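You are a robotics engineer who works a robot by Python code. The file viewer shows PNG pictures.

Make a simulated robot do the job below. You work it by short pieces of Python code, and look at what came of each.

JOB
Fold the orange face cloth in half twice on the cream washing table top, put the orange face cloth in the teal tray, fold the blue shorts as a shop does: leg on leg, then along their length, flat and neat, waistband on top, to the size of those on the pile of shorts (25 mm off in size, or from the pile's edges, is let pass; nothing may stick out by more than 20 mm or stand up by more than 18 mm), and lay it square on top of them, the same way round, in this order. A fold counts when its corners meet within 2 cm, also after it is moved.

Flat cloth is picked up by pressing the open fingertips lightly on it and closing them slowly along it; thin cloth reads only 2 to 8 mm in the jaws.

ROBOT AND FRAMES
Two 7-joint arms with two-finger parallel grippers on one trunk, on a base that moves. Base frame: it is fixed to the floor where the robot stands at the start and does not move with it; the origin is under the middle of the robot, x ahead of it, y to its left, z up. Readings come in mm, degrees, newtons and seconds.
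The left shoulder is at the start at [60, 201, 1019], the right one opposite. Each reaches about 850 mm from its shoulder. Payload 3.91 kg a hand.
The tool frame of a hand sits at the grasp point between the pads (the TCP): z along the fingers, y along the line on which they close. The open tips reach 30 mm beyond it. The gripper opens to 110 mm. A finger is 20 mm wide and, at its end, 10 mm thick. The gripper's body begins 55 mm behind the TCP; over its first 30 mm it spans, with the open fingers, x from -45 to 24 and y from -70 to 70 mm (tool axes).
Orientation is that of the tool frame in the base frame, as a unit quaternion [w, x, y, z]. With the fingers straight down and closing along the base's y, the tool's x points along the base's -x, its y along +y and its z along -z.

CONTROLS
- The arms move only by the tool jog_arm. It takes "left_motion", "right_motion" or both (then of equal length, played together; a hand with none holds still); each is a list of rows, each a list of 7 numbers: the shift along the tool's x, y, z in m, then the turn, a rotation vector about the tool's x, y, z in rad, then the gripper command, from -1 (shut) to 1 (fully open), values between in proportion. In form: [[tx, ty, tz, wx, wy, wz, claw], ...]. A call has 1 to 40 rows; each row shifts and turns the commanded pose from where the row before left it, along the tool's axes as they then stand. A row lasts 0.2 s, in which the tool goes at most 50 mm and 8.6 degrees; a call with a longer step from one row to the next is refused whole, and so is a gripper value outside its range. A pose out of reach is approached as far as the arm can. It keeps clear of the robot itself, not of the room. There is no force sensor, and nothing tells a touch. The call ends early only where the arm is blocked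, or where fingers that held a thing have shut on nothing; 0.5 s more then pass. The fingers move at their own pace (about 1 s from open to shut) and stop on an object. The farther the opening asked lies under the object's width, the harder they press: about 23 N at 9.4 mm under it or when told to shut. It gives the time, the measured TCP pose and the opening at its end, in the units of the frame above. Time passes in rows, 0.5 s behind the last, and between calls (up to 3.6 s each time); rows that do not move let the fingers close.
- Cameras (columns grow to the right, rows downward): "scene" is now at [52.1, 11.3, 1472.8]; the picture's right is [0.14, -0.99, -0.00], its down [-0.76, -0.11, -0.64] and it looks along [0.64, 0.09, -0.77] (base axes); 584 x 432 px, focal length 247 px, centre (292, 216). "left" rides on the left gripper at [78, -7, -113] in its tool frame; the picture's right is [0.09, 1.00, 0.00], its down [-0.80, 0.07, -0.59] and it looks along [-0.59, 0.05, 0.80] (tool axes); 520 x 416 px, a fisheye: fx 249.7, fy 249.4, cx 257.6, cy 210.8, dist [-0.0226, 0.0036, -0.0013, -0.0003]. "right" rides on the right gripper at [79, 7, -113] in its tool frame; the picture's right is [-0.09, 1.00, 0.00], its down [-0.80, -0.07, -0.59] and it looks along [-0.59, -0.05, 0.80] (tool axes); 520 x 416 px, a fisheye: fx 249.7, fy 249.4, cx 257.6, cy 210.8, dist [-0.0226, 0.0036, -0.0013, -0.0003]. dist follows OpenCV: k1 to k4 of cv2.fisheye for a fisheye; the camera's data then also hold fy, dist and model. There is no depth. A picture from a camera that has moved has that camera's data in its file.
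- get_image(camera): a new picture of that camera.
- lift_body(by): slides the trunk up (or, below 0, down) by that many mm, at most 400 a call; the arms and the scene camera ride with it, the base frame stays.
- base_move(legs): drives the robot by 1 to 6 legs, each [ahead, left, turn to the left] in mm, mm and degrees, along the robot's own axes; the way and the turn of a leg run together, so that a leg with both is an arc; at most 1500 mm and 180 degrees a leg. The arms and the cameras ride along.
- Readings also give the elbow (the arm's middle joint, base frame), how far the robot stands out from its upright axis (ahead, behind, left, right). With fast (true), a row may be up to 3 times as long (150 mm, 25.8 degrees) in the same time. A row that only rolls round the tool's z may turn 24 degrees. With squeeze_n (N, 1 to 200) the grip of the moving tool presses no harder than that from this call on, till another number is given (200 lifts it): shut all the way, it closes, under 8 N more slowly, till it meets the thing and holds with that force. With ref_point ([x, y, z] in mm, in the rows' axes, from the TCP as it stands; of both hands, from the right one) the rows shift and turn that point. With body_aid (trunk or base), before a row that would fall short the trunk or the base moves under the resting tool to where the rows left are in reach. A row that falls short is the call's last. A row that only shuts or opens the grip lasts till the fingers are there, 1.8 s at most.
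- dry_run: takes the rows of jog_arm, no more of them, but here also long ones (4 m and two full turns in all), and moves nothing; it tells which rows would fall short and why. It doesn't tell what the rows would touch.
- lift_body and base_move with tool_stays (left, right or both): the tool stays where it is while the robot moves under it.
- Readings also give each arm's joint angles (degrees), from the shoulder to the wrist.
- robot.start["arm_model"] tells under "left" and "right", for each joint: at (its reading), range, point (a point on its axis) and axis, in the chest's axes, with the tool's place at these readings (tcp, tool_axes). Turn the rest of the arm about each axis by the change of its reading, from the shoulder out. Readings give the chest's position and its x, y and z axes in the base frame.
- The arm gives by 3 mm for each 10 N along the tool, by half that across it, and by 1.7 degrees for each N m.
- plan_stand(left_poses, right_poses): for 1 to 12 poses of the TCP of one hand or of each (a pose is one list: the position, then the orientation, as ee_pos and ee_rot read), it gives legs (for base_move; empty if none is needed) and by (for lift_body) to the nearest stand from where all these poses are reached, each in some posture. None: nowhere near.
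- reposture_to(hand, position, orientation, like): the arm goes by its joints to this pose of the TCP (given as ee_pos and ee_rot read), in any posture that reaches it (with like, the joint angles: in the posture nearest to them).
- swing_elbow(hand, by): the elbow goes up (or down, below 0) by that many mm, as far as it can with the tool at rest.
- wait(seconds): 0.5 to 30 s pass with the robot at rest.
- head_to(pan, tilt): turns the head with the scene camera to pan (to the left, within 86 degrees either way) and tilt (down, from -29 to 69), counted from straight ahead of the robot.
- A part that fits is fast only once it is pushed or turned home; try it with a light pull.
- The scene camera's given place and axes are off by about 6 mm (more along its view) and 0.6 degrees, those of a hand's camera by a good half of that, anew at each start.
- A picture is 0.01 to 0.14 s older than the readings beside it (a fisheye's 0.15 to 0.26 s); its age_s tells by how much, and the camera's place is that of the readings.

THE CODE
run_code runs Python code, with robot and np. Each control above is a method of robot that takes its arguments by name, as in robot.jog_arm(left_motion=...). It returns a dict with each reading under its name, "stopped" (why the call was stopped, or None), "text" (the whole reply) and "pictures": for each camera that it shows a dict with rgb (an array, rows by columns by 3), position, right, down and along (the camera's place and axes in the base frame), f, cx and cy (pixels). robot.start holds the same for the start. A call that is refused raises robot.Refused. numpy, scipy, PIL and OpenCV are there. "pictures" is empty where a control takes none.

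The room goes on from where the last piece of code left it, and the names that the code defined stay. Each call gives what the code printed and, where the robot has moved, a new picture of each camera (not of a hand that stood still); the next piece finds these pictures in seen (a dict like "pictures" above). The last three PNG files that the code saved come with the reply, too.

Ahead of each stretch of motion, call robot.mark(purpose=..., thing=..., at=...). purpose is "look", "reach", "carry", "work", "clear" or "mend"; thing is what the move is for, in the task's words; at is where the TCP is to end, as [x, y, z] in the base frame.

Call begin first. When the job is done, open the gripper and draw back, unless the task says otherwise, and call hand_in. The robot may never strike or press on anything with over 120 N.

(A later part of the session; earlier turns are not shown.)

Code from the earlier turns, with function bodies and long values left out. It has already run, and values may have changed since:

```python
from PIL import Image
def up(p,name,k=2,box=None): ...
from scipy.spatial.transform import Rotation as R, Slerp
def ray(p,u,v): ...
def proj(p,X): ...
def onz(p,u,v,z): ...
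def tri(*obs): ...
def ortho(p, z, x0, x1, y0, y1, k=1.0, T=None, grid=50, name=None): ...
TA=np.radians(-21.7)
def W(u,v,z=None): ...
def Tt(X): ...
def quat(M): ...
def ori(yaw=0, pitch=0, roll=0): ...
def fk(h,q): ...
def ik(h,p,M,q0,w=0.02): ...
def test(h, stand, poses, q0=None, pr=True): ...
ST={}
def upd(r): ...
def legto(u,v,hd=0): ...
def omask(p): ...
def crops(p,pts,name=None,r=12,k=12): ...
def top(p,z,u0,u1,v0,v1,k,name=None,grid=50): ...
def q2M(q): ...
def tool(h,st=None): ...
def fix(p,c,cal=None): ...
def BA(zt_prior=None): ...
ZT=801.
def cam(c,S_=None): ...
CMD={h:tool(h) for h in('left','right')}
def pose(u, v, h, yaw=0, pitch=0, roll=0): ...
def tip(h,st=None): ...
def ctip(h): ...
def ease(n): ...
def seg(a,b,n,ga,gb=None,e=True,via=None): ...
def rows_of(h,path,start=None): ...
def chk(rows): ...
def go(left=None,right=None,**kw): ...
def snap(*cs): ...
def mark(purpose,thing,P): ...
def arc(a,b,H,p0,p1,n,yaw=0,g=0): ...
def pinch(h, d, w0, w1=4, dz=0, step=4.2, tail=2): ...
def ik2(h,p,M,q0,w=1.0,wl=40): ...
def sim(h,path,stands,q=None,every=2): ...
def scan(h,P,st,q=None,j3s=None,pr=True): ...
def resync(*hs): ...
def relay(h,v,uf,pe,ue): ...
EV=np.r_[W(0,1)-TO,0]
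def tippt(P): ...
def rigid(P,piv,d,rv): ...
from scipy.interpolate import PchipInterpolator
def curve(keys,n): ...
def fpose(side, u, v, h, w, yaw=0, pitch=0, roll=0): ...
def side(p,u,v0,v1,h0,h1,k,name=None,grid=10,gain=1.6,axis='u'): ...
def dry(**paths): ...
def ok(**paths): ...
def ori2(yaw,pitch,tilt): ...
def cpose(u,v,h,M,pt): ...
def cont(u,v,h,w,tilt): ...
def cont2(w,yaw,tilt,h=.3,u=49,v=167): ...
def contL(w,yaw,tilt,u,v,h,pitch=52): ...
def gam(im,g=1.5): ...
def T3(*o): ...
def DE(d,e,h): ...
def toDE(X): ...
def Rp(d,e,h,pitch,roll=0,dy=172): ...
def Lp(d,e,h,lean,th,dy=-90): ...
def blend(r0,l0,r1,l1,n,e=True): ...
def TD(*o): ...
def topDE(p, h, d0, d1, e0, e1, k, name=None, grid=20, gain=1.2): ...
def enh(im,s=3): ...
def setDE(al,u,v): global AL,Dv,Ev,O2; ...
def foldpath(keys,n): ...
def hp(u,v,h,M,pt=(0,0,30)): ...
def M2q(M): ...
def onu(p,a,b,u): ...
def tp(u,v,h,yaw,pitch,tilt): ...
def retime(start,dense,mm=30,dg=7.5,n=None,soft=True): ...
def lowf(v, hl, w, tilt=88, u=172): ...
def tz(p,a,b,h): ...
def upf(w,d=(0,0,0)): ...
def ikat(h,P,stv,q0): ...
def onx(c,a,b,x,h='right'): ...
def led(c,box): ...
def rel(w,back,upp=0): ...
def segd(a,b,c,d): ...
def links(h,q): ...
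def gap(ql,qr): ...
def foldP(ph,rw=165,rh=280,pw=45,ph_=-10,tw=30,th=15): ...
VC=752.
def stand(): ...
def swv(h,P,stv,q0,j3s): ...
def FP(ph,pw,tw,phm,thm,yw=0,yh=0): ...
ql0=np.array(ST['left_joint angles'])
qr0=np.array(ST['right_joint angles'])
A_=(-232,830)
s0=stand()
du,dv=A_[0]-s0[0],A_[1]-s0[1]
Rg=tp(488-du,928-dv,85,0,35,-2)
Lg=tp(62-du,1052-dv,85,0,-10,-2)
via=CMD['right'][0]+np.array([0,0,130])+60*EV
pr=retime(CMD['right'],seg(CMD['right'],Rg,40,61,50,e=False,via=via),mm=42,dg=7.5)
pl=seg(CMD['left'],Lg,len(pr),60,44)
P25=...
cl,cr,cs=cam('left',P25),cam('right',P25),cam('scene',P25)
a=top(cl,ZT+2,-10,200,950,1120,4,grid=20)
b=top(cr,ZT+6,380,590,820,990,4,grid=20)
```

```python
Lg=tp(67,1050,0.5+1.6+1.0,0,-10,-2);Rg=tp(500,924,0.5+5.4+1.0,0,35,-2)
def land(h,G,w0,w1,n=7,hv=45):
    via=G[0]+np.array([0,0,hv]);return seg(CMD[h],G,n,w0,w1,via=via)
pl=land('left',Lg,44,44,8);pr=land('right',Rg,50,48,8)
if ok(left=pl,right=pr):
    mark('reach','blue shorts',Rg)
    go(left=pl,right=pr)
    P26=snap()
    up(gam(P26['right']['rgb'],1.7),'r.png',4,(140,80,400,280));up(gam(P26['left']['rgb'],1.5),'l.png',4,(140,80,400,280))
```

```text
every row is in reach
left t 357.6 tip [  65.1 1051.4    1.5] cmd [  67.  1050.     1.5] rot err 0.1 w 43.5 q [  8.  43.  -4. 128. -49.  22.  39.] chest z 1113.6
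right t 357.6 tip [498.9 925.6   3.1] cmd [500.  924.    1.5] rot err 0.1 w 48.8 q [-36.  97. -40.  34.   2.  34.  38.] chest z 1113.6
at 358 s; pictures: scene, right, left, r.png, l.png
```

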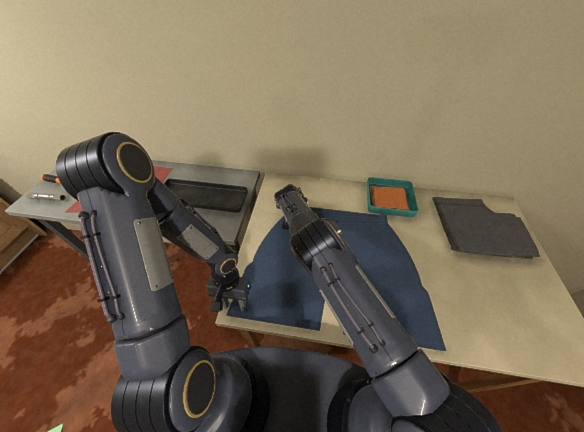

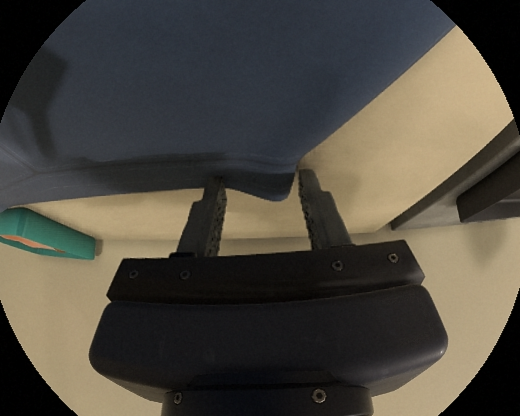

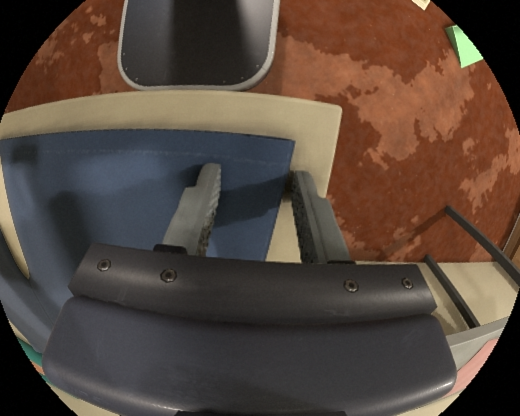

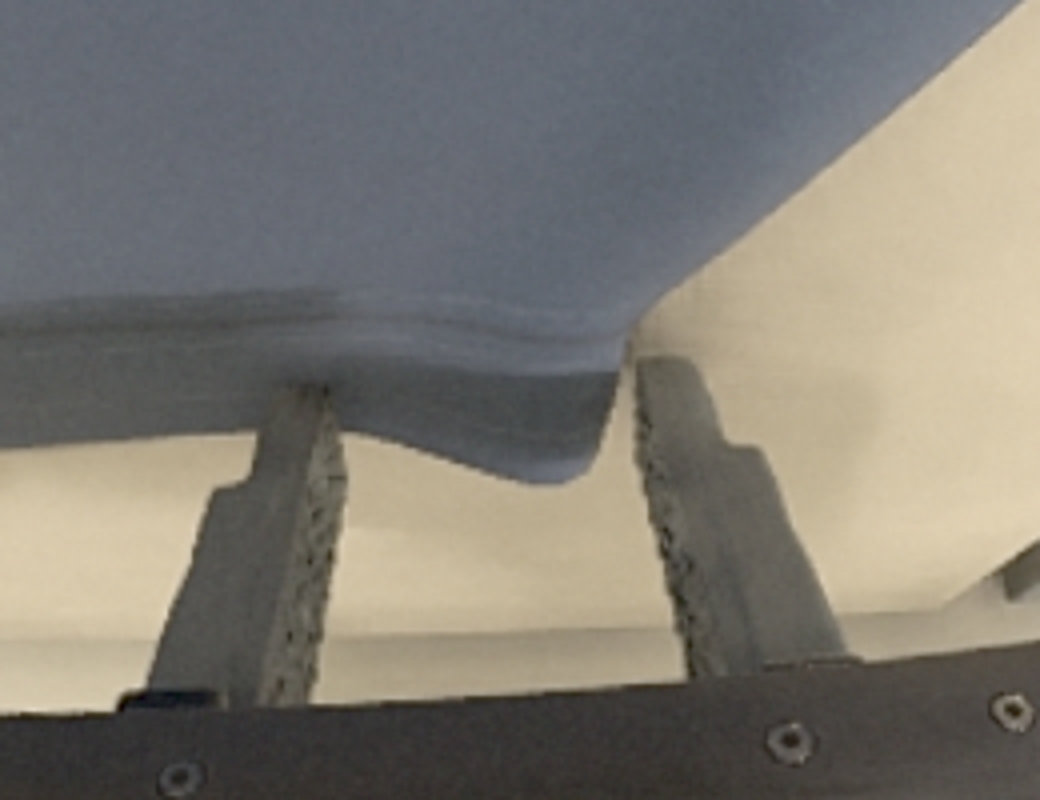

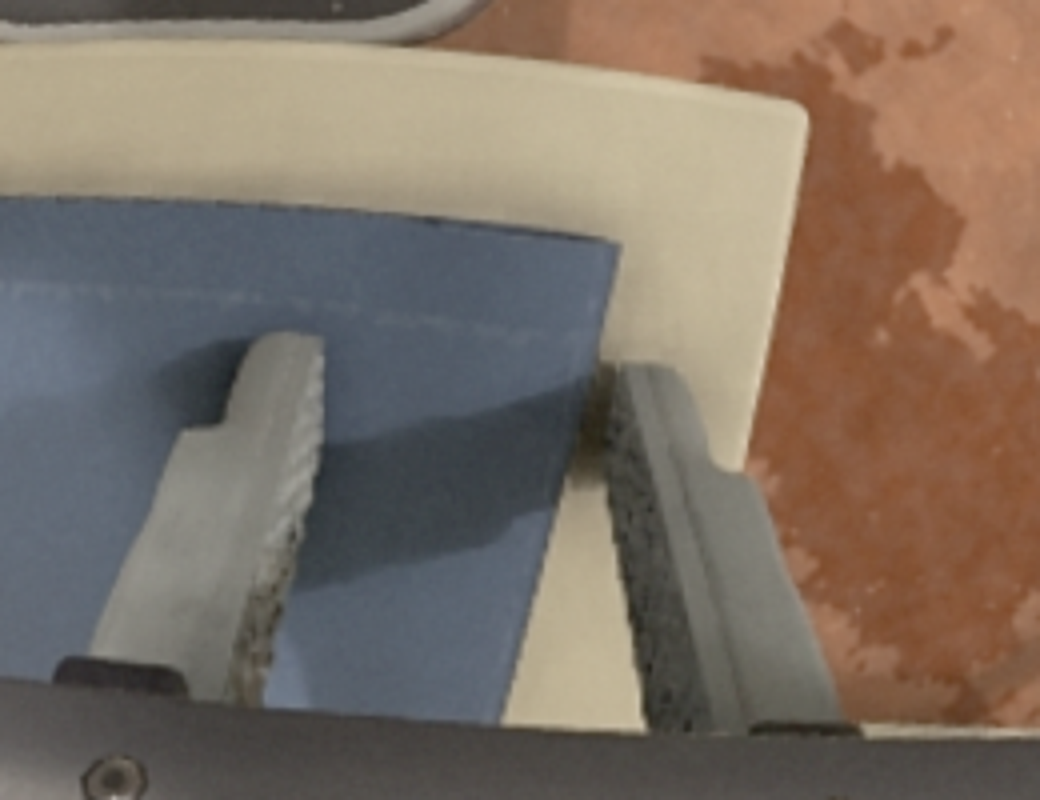

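```python
def pre(h,dz,w): p,M=CMD[h];return [(p+[0,0,dz],M,w)]
pl=pre('left',-2.6,44)+pinch('left',(0,-19.5),44,5,dz=-2.6,step=3.9,tail=2)
pr=pre('right',-3.2,48)+pinch('right',(0,-20),48,8,dz=-3.2,step=4.0,tail=2)
print(len(pl),len(pr))
mark('reach','blue shorts',pr[-1])
go(left=pl,right=pr)
P27=snap()
up(gam(P27['right']['rgb'],1.7),'r.png',4,(140,80,400,280));up(gam(P27['left']['rgb'],1.5),'l.png',4,(140,80,400,280))
```

```text
14 14
left t 360.9 tip [  66.2 1033.6    1.1] cmd [  67.  1030.5   -1.1] rot err 0.3 w 6.5 q [  4.  45.  -4. 128. -48.  22.  42.] chest z 1113.7
right t 360.9 tip [499.1 907.5   2.2] cmd [500.  904.   -1.7] rot err 0.5 w 6.5 q [-36.  95. -40.  39.   2.  30.  36.] chest z 1113.7
at 361 s; pictures: scene, right, left, r.png, l.png
```

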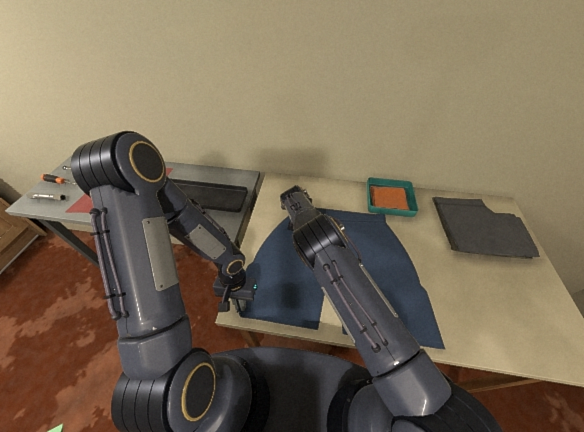

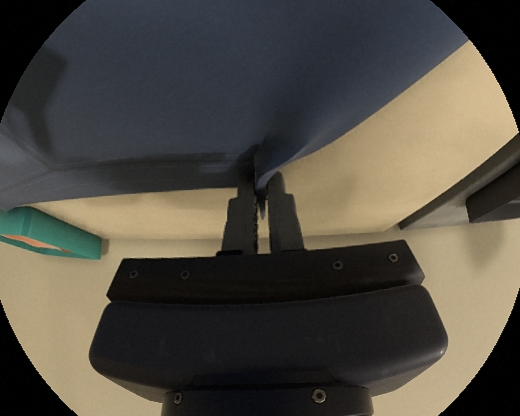

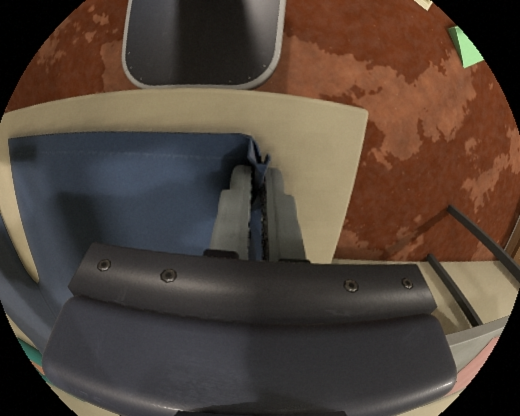

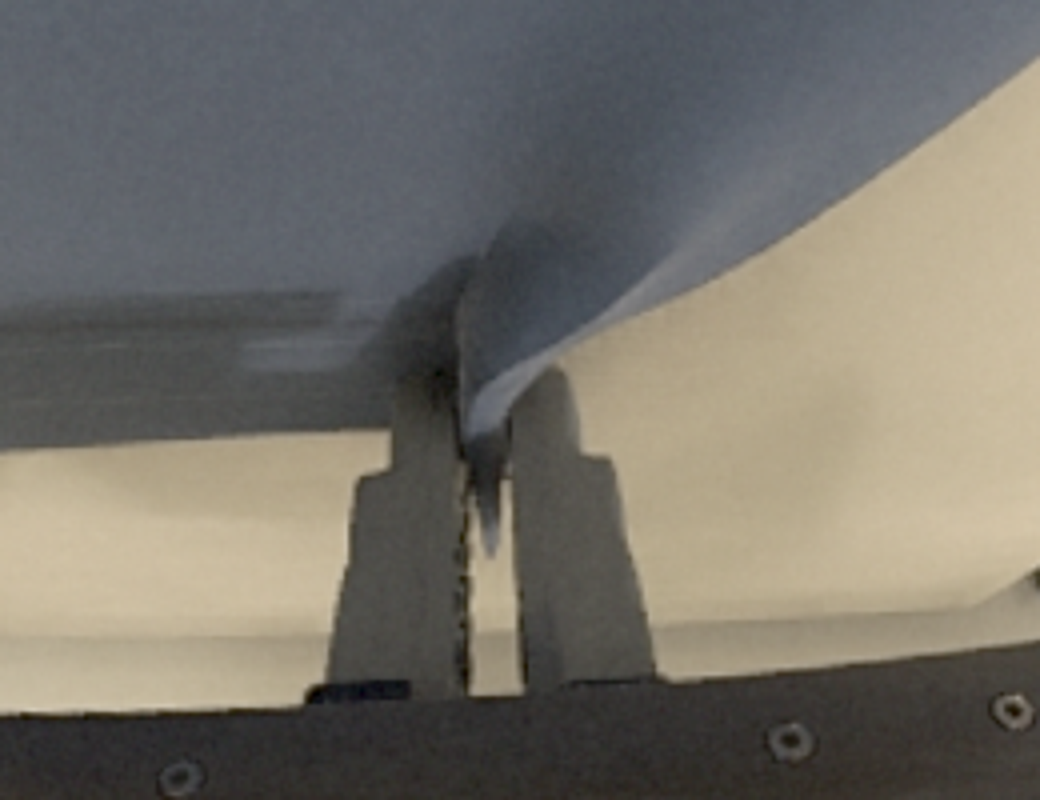

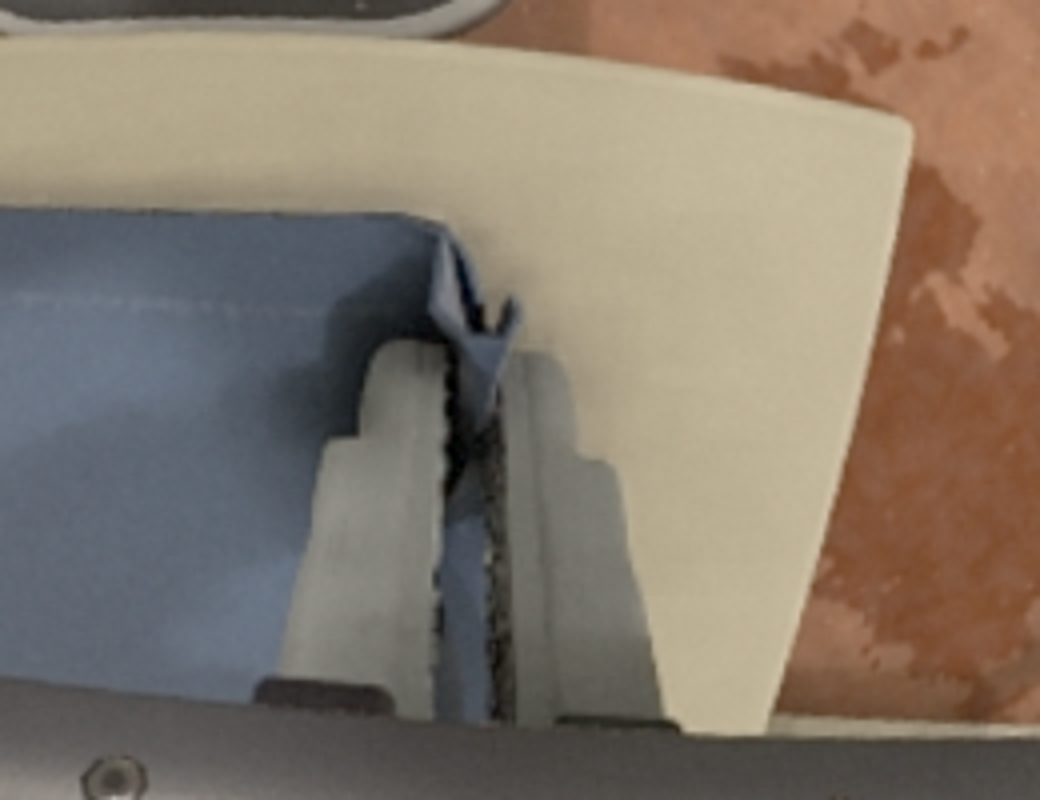

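```python
vc=lambda u:756.3-0.016*u
ER=np.array([0.016,1.0])
def onarc(u0,x,h,pitch,tilt,yaw=0):
    c=np.array([u0,vc(u0)])+x*ER;return tp(c[0],c[1],h,yaw,pitch,tilt)
UH,UW=66.2-4.45,499.1-2.5
def hemxy_up(t):
    # t 0..1
    K=[(0,277,3)]+[(a/100,33+243*np.cos(np.radians(a)),3+243*np.sin(np.radians(a))) for a in (10,20,30,40,50,60,70)]+[(.8,72,247),(.9,32,264),(1,-6,272)]
    K=np.array(K);return PchipInterpolator(K[:,0],K[:,1:])(t)
def upP(t):
    x,h=hemxy_up(t);ph=np.arctan2(h-3,x);tl=-2*(1-t)
    return (*onarc(UH,x,h,-10,tl),0),(*onarc(UW,158*np.cos(ph),7.5+153*np.sin(ph),35,tl),0)
ts=ease(18);pl=[upP(t)[0] for t in ts];pr=[upP(t)[1] for t in ts]
print([round(np.linalg.norm(tippt(a)-tippt(b))) for a,b in zip(pl,pr)],np.linalg.norm(tippt(tool('left'))-tippt(tool('right'))))
print([ (Tt(tippt(a))-[0,0,ZT]).round().tolist() for a in pl])
r=dry(left=pl,right=pr)
print({k:v for k,v in r.items() if k not in('text','pictures')})
```

```text
[451, 450, 450, 450, 450, 449, 449, 448, 448, 447, 446, 446, 445, 446, 447, 448, 449, 449] 450.8532359329737
[[66.0, 1031.0, 17.0], [66.0, 1029.0, 34.0], [66.0, 1026.0, 54.0], [66.0, 1020.0, 76.0], [66.0, 1012.0, 99.0], [66.0, 1000.0, 123.0], [65.0, 984.0, 147.0], [65.0, 966.0, 169.0], [65.0, 945.0, 189.0], [64.0, 921.0, 207.0], [64.0, 896.0, 221.0], [64.0, 870.0, 232.0], [63.0, 842.0, 242.0], [63.0, 817.0, 252.0], [62.0, 795.0, 261.0], [62.0, 777.0, 267.0], [62.0, 761.0, 270.0], [62.0, 749.0, 272.0]]
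left hand would fall short: row 14, 15, 16, 18 (row 14: the arm would meet the other arm; short by 20.0 mm and 0.0 degrees; the last pose is in reach with the trunk moved by -150.0 mm; with body_aid the robot looks for a place from which the rows are in reach)
{'stopped': None, 'left hand would fall short': 'row 14, 15, 16, 18 (row 14: the arm would meet the other arm; short by 20.0 mm and 0.0 degrees; the last pose is in reach with the trunk moved by -150.0 mm; with body_aid the robot looks for a place from which the rows are in reach)'}
at 361 s; pictures: scene
```

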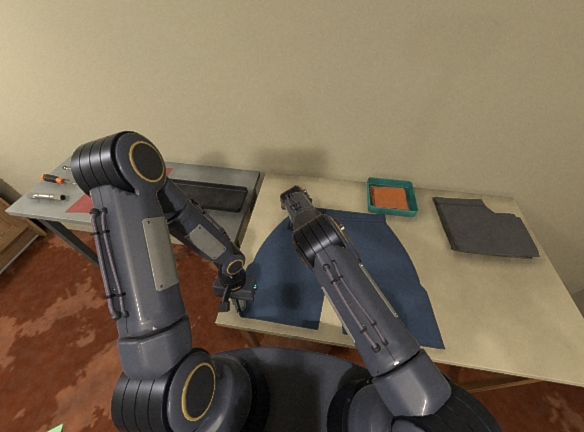

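```python
sA=stand();print(sA)
def fkT(h,q,stv):
    p,M,J=fk(h,q);Rh=R.from_euler('z',np.radians(stv[3])).as_matrix()
    return Rh@(p+30*M[:,2])+np.array(stv[:3])-[0,0,ZT],Rh@M
qr=np.array(ST['right_joint angles']);ql=np.array(ST['left_joint angles'])
print(fkT('right',qr,sA)[0],Tt(tippt(tool('right')))-[0,0,ZT])
for t0,t1,j3 in[(.5,.5,-10),(.5,.5,0),(.5,.5,15),(.5,.5,30),(.45,.6,30)]:
    L,R0=upP(t0);R1=upP(t1)[1]
    q0=scan('right',R0,sA,qr,[-40],pr=False)[0][1];q1=scan('right',R1,sA,q0,[-20,0,j3],pr=False)[-1][1]
    print(t0,t1,q0.round(),q1.round())
    G=Tt(tippt(L))-[0,0,ZT]
    for f in(0,.25,.5,.75,1):
        p,M=fkT('right',q0*(1-f)+q1*f,sA);print('   ',p.round(),'d %.0f r %.0f'%(np.linalg.norm(p-G),np.hypot(p[1]-vc(497),p[2]-7)),'rot %.0f'%np.degrees(R.from_matrix(M@fkT('right',q0,sA)[1].T).magnitude()))
for e,q,E in swv('right',upP(.5)[1],sA,qr,[-40,-30,-20,-10,0,10,20,30,40]):print(q.round(),E.round())
```

```text
[-226.8  828.5 1113.7   -0.2]
[499.8 903.1   9.4] [499.1 907.5   7.6]
0.5 0.5 [-39.  79. -40.  52.   7.  31.  25.] [-27.  74. -10.  52. -40.  35.  49.]
    [498. 861. 115.] d 448 r 156 rot 0
    [493. 858. 105.] d 445 r 147 rot 2
    [491. 858. 101.] d 444 r 144 rot 2
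    [493. 859. 105.] d 445 r 147 rot 2
    [498. 861. 115.] d 448 r 156 rot 0
0.5 0.5 [-39.  79. -40.  52.   7.  31.  25.] [-23.  74.  -0.  52. -53.  38.  54.]
    [498. 861. 115.] d 448 r 156 rot 0
    [489. 858.  97.] d 442 r 142 rot 3
    [485. 857.  91.] d 440 r 138 rot 4
    [488. 859.  97.] d 441 r 143 rot 3
    [498. 861. 115.] d 448 r 156 rot 0
0.5 0.5 [-39.  79. -40.  52.   7.  31.  25.] [-16.  74.  15.  52. -69.  44.  59.]
    [498. 861. 115.] d 448 r 156 rot 0
    [479. 858.  82.] d 437 r 133 rot 5
    [472. 859.  72.] d 432 r 129 rot 7
    [478. 862.  83.] d 435 r 137 rot 6
    [498. 861. 115.] d 448 r 156 rot 0
0.5 0.5 [-39.  79. -40.  52.   7.  31.  25.] [-10.  77.  30.  52. -84.  51.  61.]
    [498. 861. 115.] d 448 r 156 rot 0
    [468. 860.  65.] d 430 r 126 rot 8
    [455. 865.  50.] d 422 r 124 rot 11
    [466. 869.  67.] d 426 r 135 rot 9
    [498. 861. 115.] d 448 r 156 rot 0
0.45 0.6 [-39.  81. -40.  51.   7.  31.  26.] [ -8.  73.  30.  56. -83.  50.  60.]
    [499. 869. 106.] d 448 r 156 rot 0
    [469. 857.  61.] d 432 r 122 rot 8
    [456. 854.  52.] d 423 r 115 rot 11
    [466. 853.  75.] d 427 r 125 rot 9
    [498. 842. 131.] d 451 r 155 rot 0
[-39.  79. -40.  52.   7.  31.  25.] [ 91. 801. 444.]
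[-35.  77. -30.  52. -10.  31.  34.] [101. 778. 451.]
[-31.  75. -20.  52. -25.  32.  42.] [111. 756. 454.]
[-27.  74. -10.  52. -40.  35.  49.] [121. 733. 452.]
[-23.  74.  -0.  52. -53.  38.  54.] [131. 712. 446.]
[-18.  74.  10.  52. -64.  42.  58.] [140. 691. 437.]
[-14.  75.  20.  52. -74.  46.  60.] [148. 673. 423.]
[-10.  77.  30.  52. -84.  51.  61.] [155. 656. 406.]
[ -7.  79.  40.  52. -93.  55.  61.] [162. 642. 386.]
at 361 s; pictures: none, as the robot has not moved
```

```python
q=qr.copy();qL=ql.copy()
for i,t in enumerate(ts):
    L,R0=upP(t);q=scan('right',R0,sA,q,[-40],pr=False)[0][1];qL,_=ikat('left',L,sA,qL)
    if i>=9: print(i+1,round(t,2),'gap %.0f'%gap(qL,q),end=' | ')
print()
def hemxy_dn(t):
    K=[(0,-6,272),(.08,-24,256),(.16,-52,240)]+[(a/90*.84+.16-.0,-33-241*np.sin(np.radians(a)),5+239*np.cos(np.radians(a))) for a in (15,30,45,60,75)]+[(1,-278,9)]
    K=np.array(K);return PchipInterpolator(K[:,0],K[:,1:])(t)
def dnP(t,tw=20,th=8):
    x,h=hemxy_dn(t);ph=np.arctan2(h-7,x);k=t**1.5
    return (*onarc(UH,x,h,-10,th*k),0),(*onarc(UW,157*np.cos(ph),7.5+10*t+(153-10*t)*np.sin(ph),35,tw*k),0)
for vb in(660,630,600):
  sB=np.array([-228,vb,1113.7,0]);print('B',vb)
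  for t in(.65,.72,.8):
    L,R0=upP(t);e,q0=scan('right',R0,sB,qr,[-40],pr=False)[0];e1,q1=scan('right',R0,sB,q0,[-10,20,40],pr=False)[-1]
    print('  t',t,'e %.0f'%e,q0.round(),q1.round(),'dev',(fkT('right',(q0+q1)/2,sB)[0]-fkT('right',q0,sB)[0]).round())
  for j3 in(20,40):
    q=q1.copy();qL=ql.copy();o=[]
    for t in np.linspace(0,1,8):
        L,R0=dnP(t);q=scan('right',R0,sB,q,[j3],pr=False)[0][1];qL,_=ikat('left',L,sB,qL);o.append((round(gap(qL,q)),round(q[5])))
    print('  j3',j3,o,q.round(),qL.round())
```

```text
10 0.57 gap 126 | 11 0.64 gap 110 | 12 0.7 gap 93 | 13 0.77 gap 74 | 14 0.83 gap 59 | 15 0.88 gap 45 | 16 0.93 gap 34 | 17 0.97 gap 25 | 18 1.0 gap 19 | 
B 660
  t 0.65 e 2 [-35.  99. -40.   3.   2.  62.  40.] [-33.  99.  40.   3. -80.  63.  42.] dev [-2.  0. -5.]
  t 0.72 e 0 [-39.  92. -40.  18.   3.  55.  38.] [-27.  92.  40.  18. -83.  63.  49.] dev [-15.   1. -30.]
  t 0.8 e 0 [-40.  87. -40.  29.   4.  49.  35.] [-23.  87.  40.  29. -85.  62.  53.] dev [-25.   2. -47.]
  j3 20 [(188, 52), (174, 49), (159, 45), (135, 39), (107, 32), (92, 26), (104, 21), (121, 15)] [  8.  74.  20.  66. -73.  15.  59.] [-46.  78.  12.  79. -25.  55.  74.]
  j3 40 [(208, 60), (197, 57), (187, 54), (167, 49), (136, 43), (109, 38), (104, 32), (121, 27)] [ 18.  79.  40.  66. -94.  27.  63.] [-46.  78.  12.  79. -25.  55.  74.]
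B 630
  t 0.65 e 17 [-37. 100. -40.   3.   1.  61.  42.] [-35. 100.  40.   3. -80.  62.  44.] dev [-2. -0. -5.]
  t 0.72 e 8 [-36.  99. -40.   3.   1.  62.  41.] [-34.  99.  40.   3. -80.  64.  42.] dev [-2.  0. -5.]
  t 0.8 e 0 [-37.  94. -40.  12.   3.  59.  38.] [-30.  94.  40.  12. -81.  64.  45.] dev [-10.   1. -20.]
  j3 20 [(189, 55), (177, 51), (164, 47), (142, 41), (119, 34), (102, 28), (112, 22), (127, 16)] [  5.  76.  20.  65. -77.  16.  65.] [-44.  75.  10.  86. -25.  51.  74.]
  j3 40 [(205, 61), (197, 59), (189, 55), (172, 50), (149, 45), (121, 39), (114, 34), (129, 28)] [ 14.  81.  40.  65. -96.  28.  67.] [-44.  75.  10.  86. -25.  51.  74.]
B 600
  t 0.65 e 33 [-39. 100. -40.   3.   0.  60.  44.] [-37. 100.  40.   3. -81.  61.  46.] dev [-2. -0. -5.]
  t 0.72 e 24 [-38.  99. -40.   3.   1.  61.  43.] [-36.  99.  40.   3. -80.  63.  44.] dev [-2. -0. -5.]
  t 0.8 e 12 [-37.  98. -40.   3.   2.  63.  41.] [-35.  98.  40.   3. -79.  64.  43.] dev [-2.  0. -5.]
  j3 20 [(186, 58), (178, 54), (167, 49), (148, 43), (127, 36), (112, 30), (119, 24), (133, 18)] [  2.  78.  20.  63. -79.  18.  69.] [-43.  72.   9.  92. -26.  48.  73.]
  j3 40 [(198, 63), (195, 60), (190, 57), (176, 52), (158, 46), (133, 41), (124, 35), (136, 29)] [ 11.  83.  40.  63. -97.  29.  70.] [-43.  72.   9.  92. -26.  48.  73.]
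at 361 s; pictures: none, as the robot has not moved
```

```python
ts=0.52*ease(10);pl=[upP(t)[0] for t in ts];pr=[upP(t)[1] for t in ts]
if ok(left=pl,right=pr):
    mark('work','blue shorts',dnP(1)[1])
    go(left=pl,right=pr)
    P28=snap()
    up(gam(P28['scene']['rgb'],1.4),'s.png',3,(150,130,480,380))
    up(gam(P28['right']['rgb'],1.7),'r.png',2);up(gam(P28['left']['rgb'],1.5),'l.png',2)
```

```text
every row is in reach
left t 363.4 tip [ 62.8 940.1 193. ] cmd [ 64.7 938.  192.8] rot err 0.5 w 3.5 q [ -9.  18.  18. 124. -21.  58.  42.] chest z 1113.6
right t 363.4 tip [497.4 858.1 113.9] cmd [498.3 857.4 112.8] rot err 0.4 w 4.8 q [-38.  77. -36.  54.   1.  30.  27.] chest z 1113.6
at 364 s; pictures: scene, right, left, s.png, r.png, l.png
```

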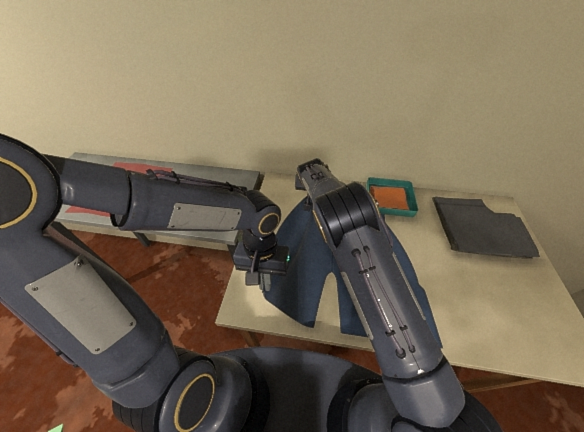

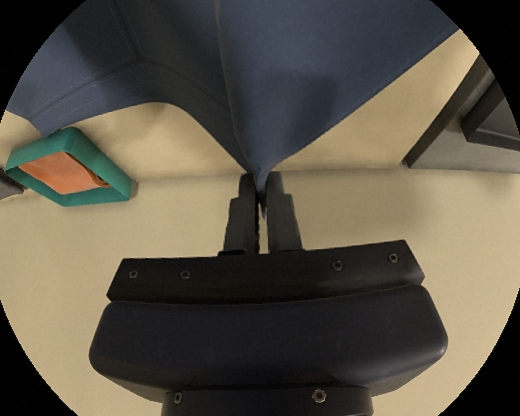

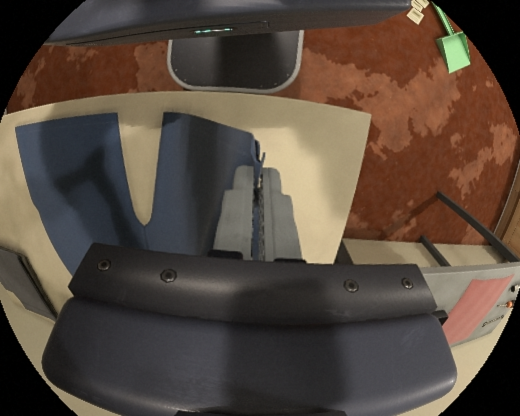

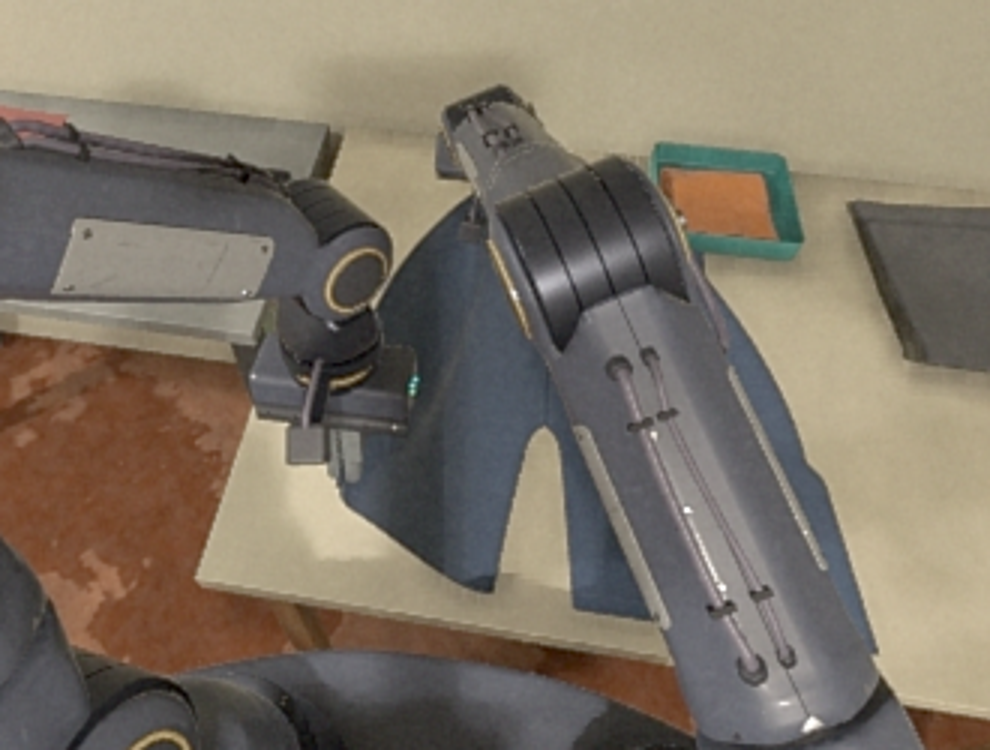

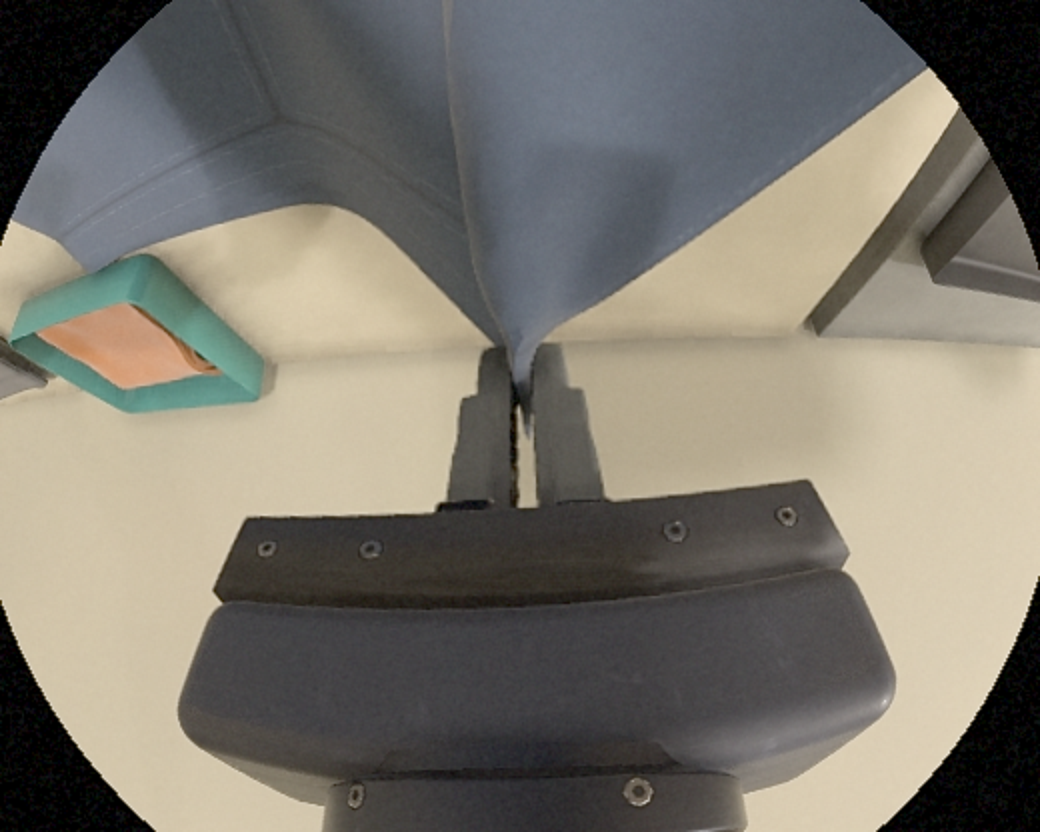

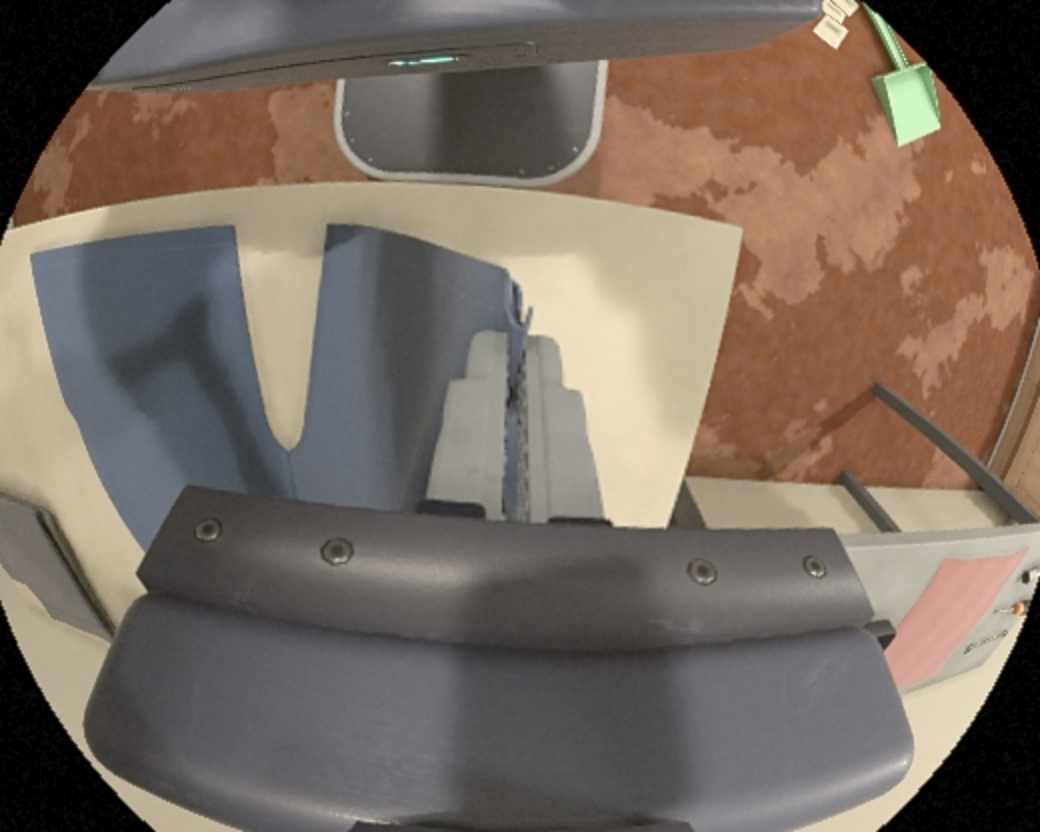

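```python
cl,cr,cs=cam('left',P28),cam('right',P28),cam('scene',P28)
def epi(c1,pts1,c2,poly):
    poly=np.array(poly,float);t=np.linspace(0,len(poly)-1,300);Q=np.c_[np.interp(t,range(len(poly)),poly[:,0]),np.interp(t,range(len(poly)),poly[:,1])]
    for p in pts1:
        b=min((T3((c1,*p),(c2,*q)) for q in Q),key=lambda r:sum(r[1]));print(p,b)
seam_r=[(x/2,y/2) for x,y in[(560,325),(620,290),(700,235),(800,163),(920,72)]]
seam_s=[(150+x/3,130+y/3) for x,y in[(470,198),(440,222),(415,248),(392,275),(380,298)]]
epi(cs,seam_s,cr,seam_r)
print('R hem outer',tz(cl,31/2,255/2,3),'R inner',tz(cl,234/2,226/2,3),'L inner',tz(cl,328/2,224/2,3),'crotch',tz(cl,289/2,451/2,3))
print('scene',tz(cs,150+493/3,130+592/3,3),tz(cs,150+572/3,130+608/3,3),tz(cs,150+543/3,130+426/3,3))
```

```text
(306.66666666666663, 196.0) (array([457.3, 874.9, 122.3]), [0.0, 0.0])
(296.66666666666663, 204.0) (array([409.9, 905.5, 125.3]), [0.0, 0.0])
(288.33333333333337, 212.66666666666669) (array([373.5, 930.4, 119.7]), [2.4, 2.4])
(280.66666666666663, 221.66666666666669) (array([379.5, 962.3,  76.3]), [15.0, 15.0])
(276.6666666666667, 229.33333333333331) (array([378.4, 979.5,  48.9]), [27.5, 27.5])
R hem outer [ 38.4 448.3   3. ] R inner [ 38.2 728.5   3. ] L inner [ 39.7 807.    3. ] crotch [225.9 761.3   3. ]
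scene [ 42.4 803.4   3. ] [ 38.7 726.7   3. ] [227.8 762.2   3. ]
at 364 s; pictures: none, as the robot has not moved
```

```python
qr=np.array(ST['right_joint angles']);sA=stand()
G=upP(.54)[1]
q1=scan('right',G,sA,qr,[-20,-4],pr=False)[-1][1];print(qr.round(),q1.round())
r=upd(robot.reposture_to(hand='right',position=[float(x) for x in G[0]],orientation=M2q(G[1]),like=[float(x) for x in q1]));CMD['right']=G[:2]
print(r['stopped'],r['t'],np.round(ST['right_joint angles']),tip('right'),ST['right_gripper_width'],Tt(np.array(ST['right_elbow']))-[0,0,ZT])
if ST['right_joint angles'][2]>-14:
    r=upd(robot.swing_elbow(hand='right',by=-50))
    print(r['stopped'],r['t'],np.round(ST['right_joint angles']),tip('right'),ST['right_gripper_width'],Tt(np.array(ST['right_elbow']))-[0,0,ZT])
```

```text
[-38.  77. -36.  54.   1.  30.  27.] [-24.  72.  -4.  54. -47.  37.  52.]
None 366.5 [-24.  71.  -4.  55. -48.  36.  52.] [497.6 853.8 116.8] 4.8 [123.4 712.2 458. ]
None 368.1 [ -9.  75.  31.  54. -84.  51.  61.] [498.2 853.5 115.9] 4.8 [153.2 645.4 413. ]
at 368 s; pictures: scene, right
```

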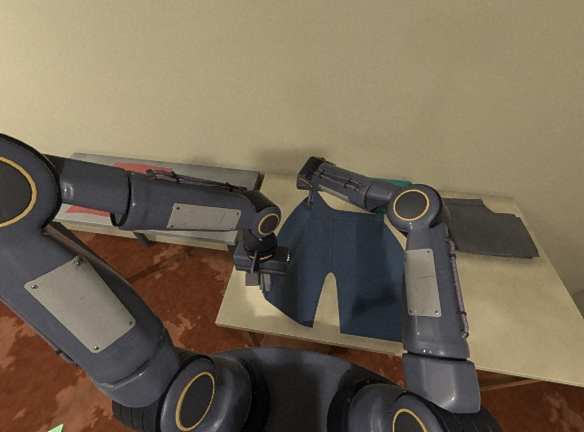

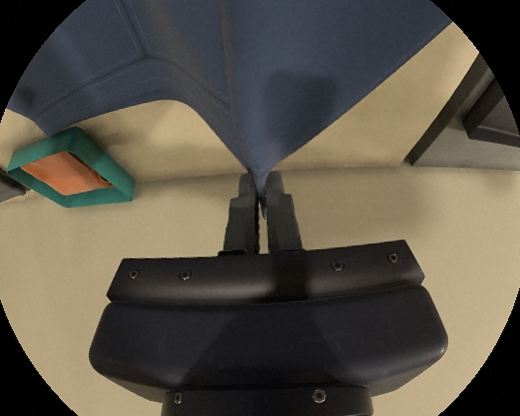

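```python
vc=lambda u:762.-0.016*u
def upP2(t):
    x,h=hemxy_up(t);k=(t-.52)/.48;x=x-6*(1-k);ph=np.arctan2(h-3,x)
    return (*onarc(UH,x,h-4*k,-10,-1+7*k),0),(*onarc(UW,156*np.cos(ph),7.5+151*np.sin(ph),35,-1+21*k),0)
ts=.53+.47*ease(10);pl=[upP2(t)[0] for t in ts];pr=[upP2(t)[1] for t in ts]
print([round(np.linalg.norm(tippt(a)-tippt(b))) for a,b in zip(pl,pr)],chk(rows_of('left',pl)),chk(rows_of('right',pr)))
if ok(left=pl,right=pr):
    go(left=pl,right=pr)
    P29=snap()
    up(gam(P29['scene']['rgb'],1.4),'s.png',3,(150,130,480,380))
    up(gam(P29['right']['rgb'],1.7),'r.png',2);up(gam(P29['left']['rgb'],1.5),'l.png',2)
```

```text
[447, 447, 446, 446, 445, 446, 447, 448, 448, 448] (10, np.float64(27.1), np.float64(0.8)) (10, np.float64(17.3), np.float64(2.5))
every row is in reach
left t 371.5 tip [ 59.5 757.  266.6] cmd [ 61.7 755.  266.4] rot err 0.1 w 3.5 q [-35.  38.  25.  95. -20.  79.  69.] chest z 1114.5
right t 371.5 tip [496.8 750.5 153.6] cmd [496.5 750.6 153.3] rot err 0.0 w 4.8 q [ 15.  64.  43.  70. -74.  36.  52.] chest z 1114.5
at 372 s; pictures: scene, right, left, s.png, r.png, l.png
```

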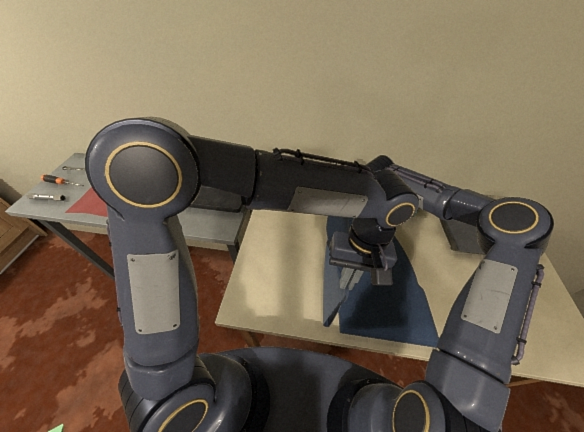

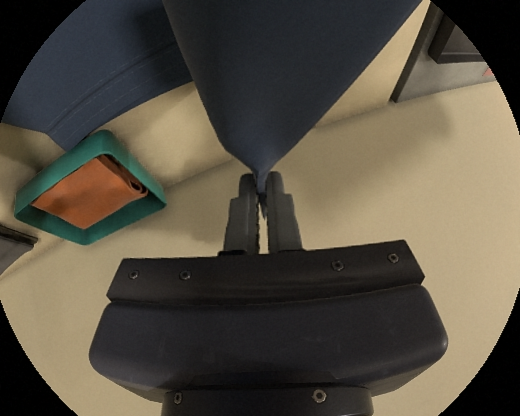

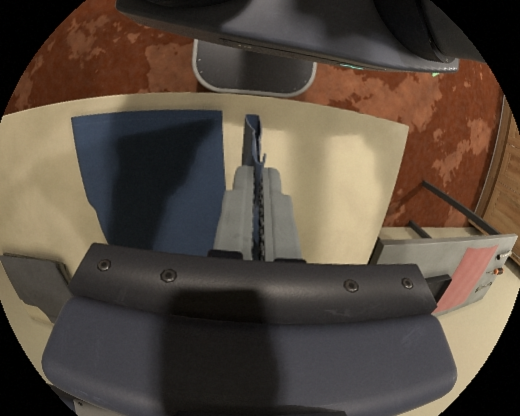

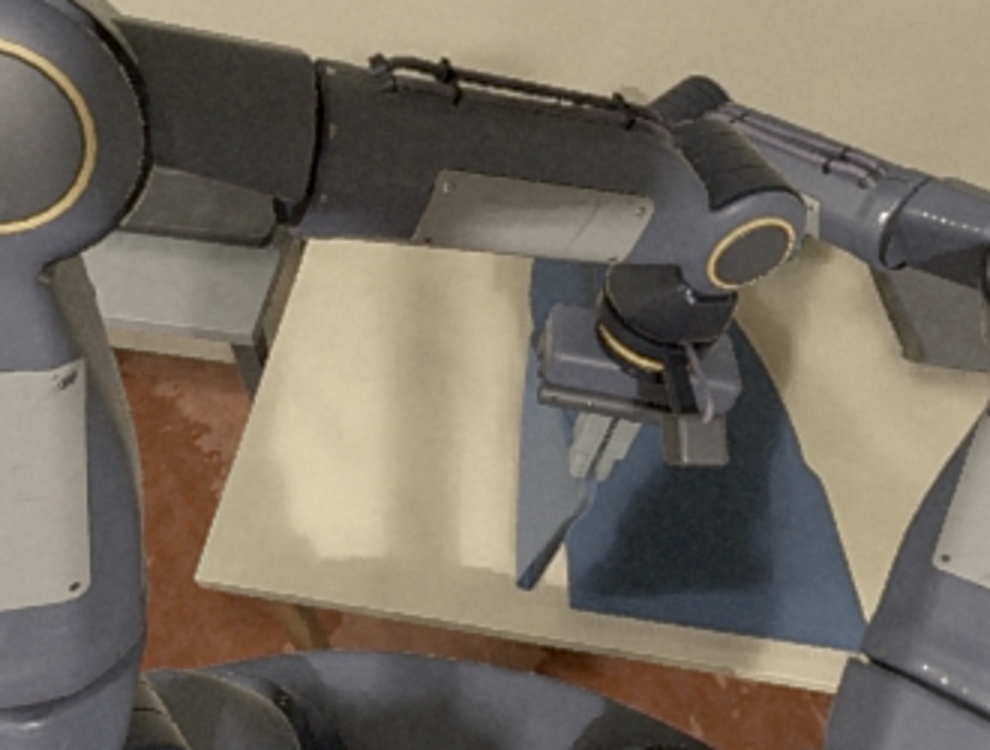

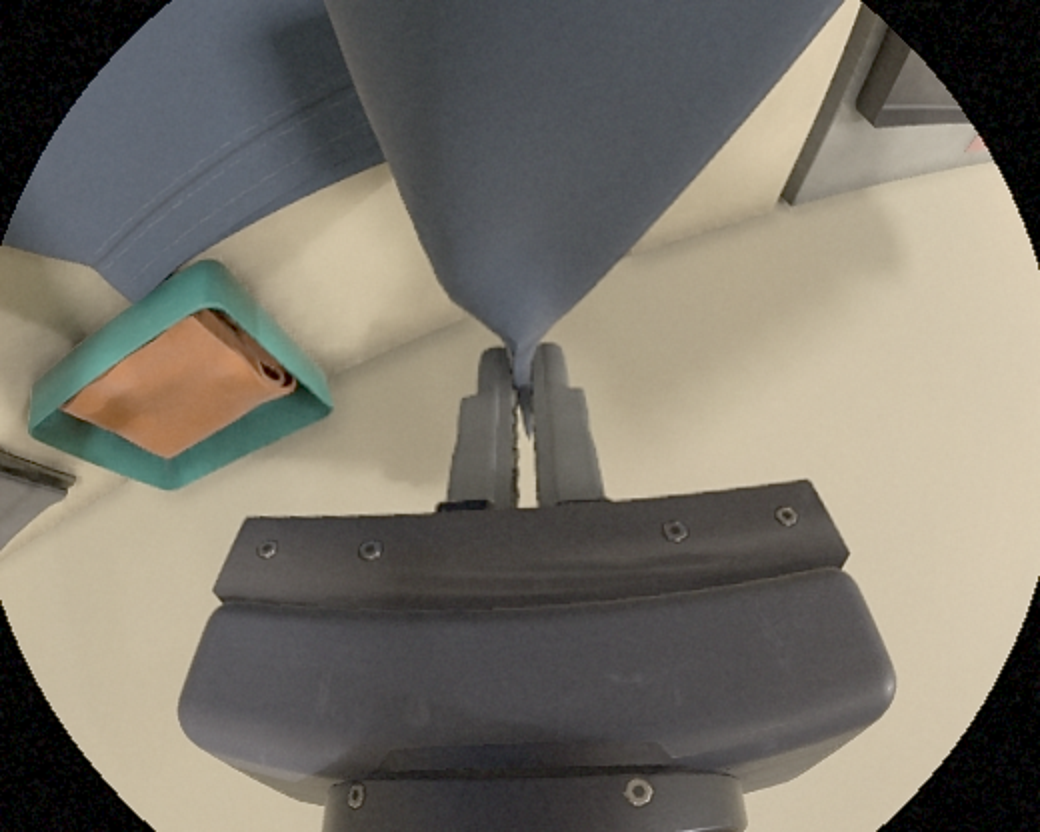

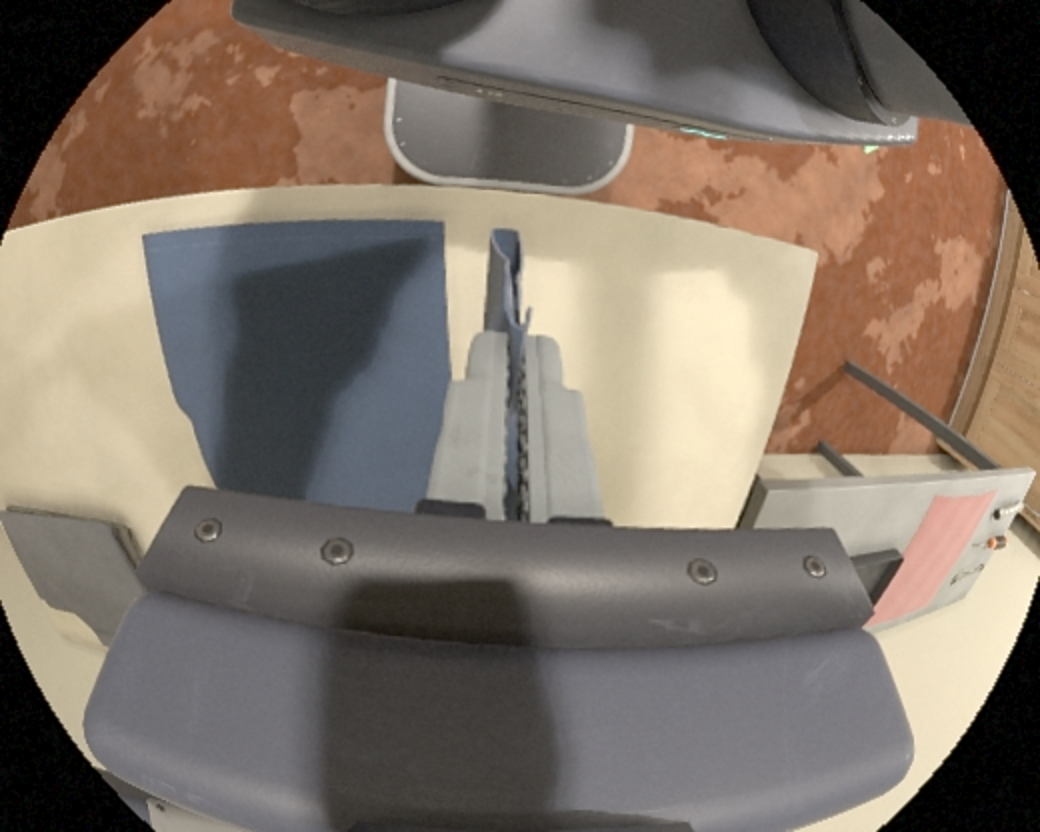

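```python
cl,cr,cs=cam('left',P29),cam('right',P29),cam('scene',P29)
print('toe',T3((cl,505/2,230/2),(cs,150+526/3,130+588/3)),'R outer',tz(cl,142/2,236/2,3),'R inner',tz(cl,444/2,222/2,3))
sB=np.array([-228,585,1114,0]);print(scan('right',CMD['right'],sB,None,[30,45],pr=False))
r=upd(robot.base_move(legs=[legto(-228,595,0)],tool_stays='both'))
print(r['stopped'],r['t'],stand(),tip('left'),ctip('left'),tip('right'),ctip('right'),np.round(ST['left_joint angles']),np.round(ST['right_joint angles']),ST['left_gripper_width'],ST['right_gripper_width'])
P30=snap()
up(gam(P30['scene']['rgb'],1.4),'s.png',2)
up(gam(P30['right']['rgb'],1.7),'r.png',2);up(gam(P30['left']['rgb'],1.5),'l.png',2)
```

```text
toe (array([ 39.5, 773.9,  41.6]), [0.1, 0.1]) R outer [ 39.1 445.9   3. ] R inner [ 39.  728.4   3. ]
[(np.float64(7.274566502734965e-13), array([-19.3,  80.9,  30. ,  39.9, -66.7,  41.8,  60.9])), (np.float64(1.852987763859306e-12), array([-15.3,  83.9,  45. ,  39.9, -82.5,  47. ,  63. ]))]
None 377.3 [-232.3  593.4 1114.3    0.5] [ 59.7 757.  266.5] [ 61.7 755.  266.4] [497.  751.2 152.8] [496.5 750.6 153.3] [-10.   7.  16. 119. -21.  76.  38.] [-15.  81.  38.  43. -77.  44.  64.] 3.5 4.8
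at 378 s; pictures: scene, s.png, r.png, l.png
```

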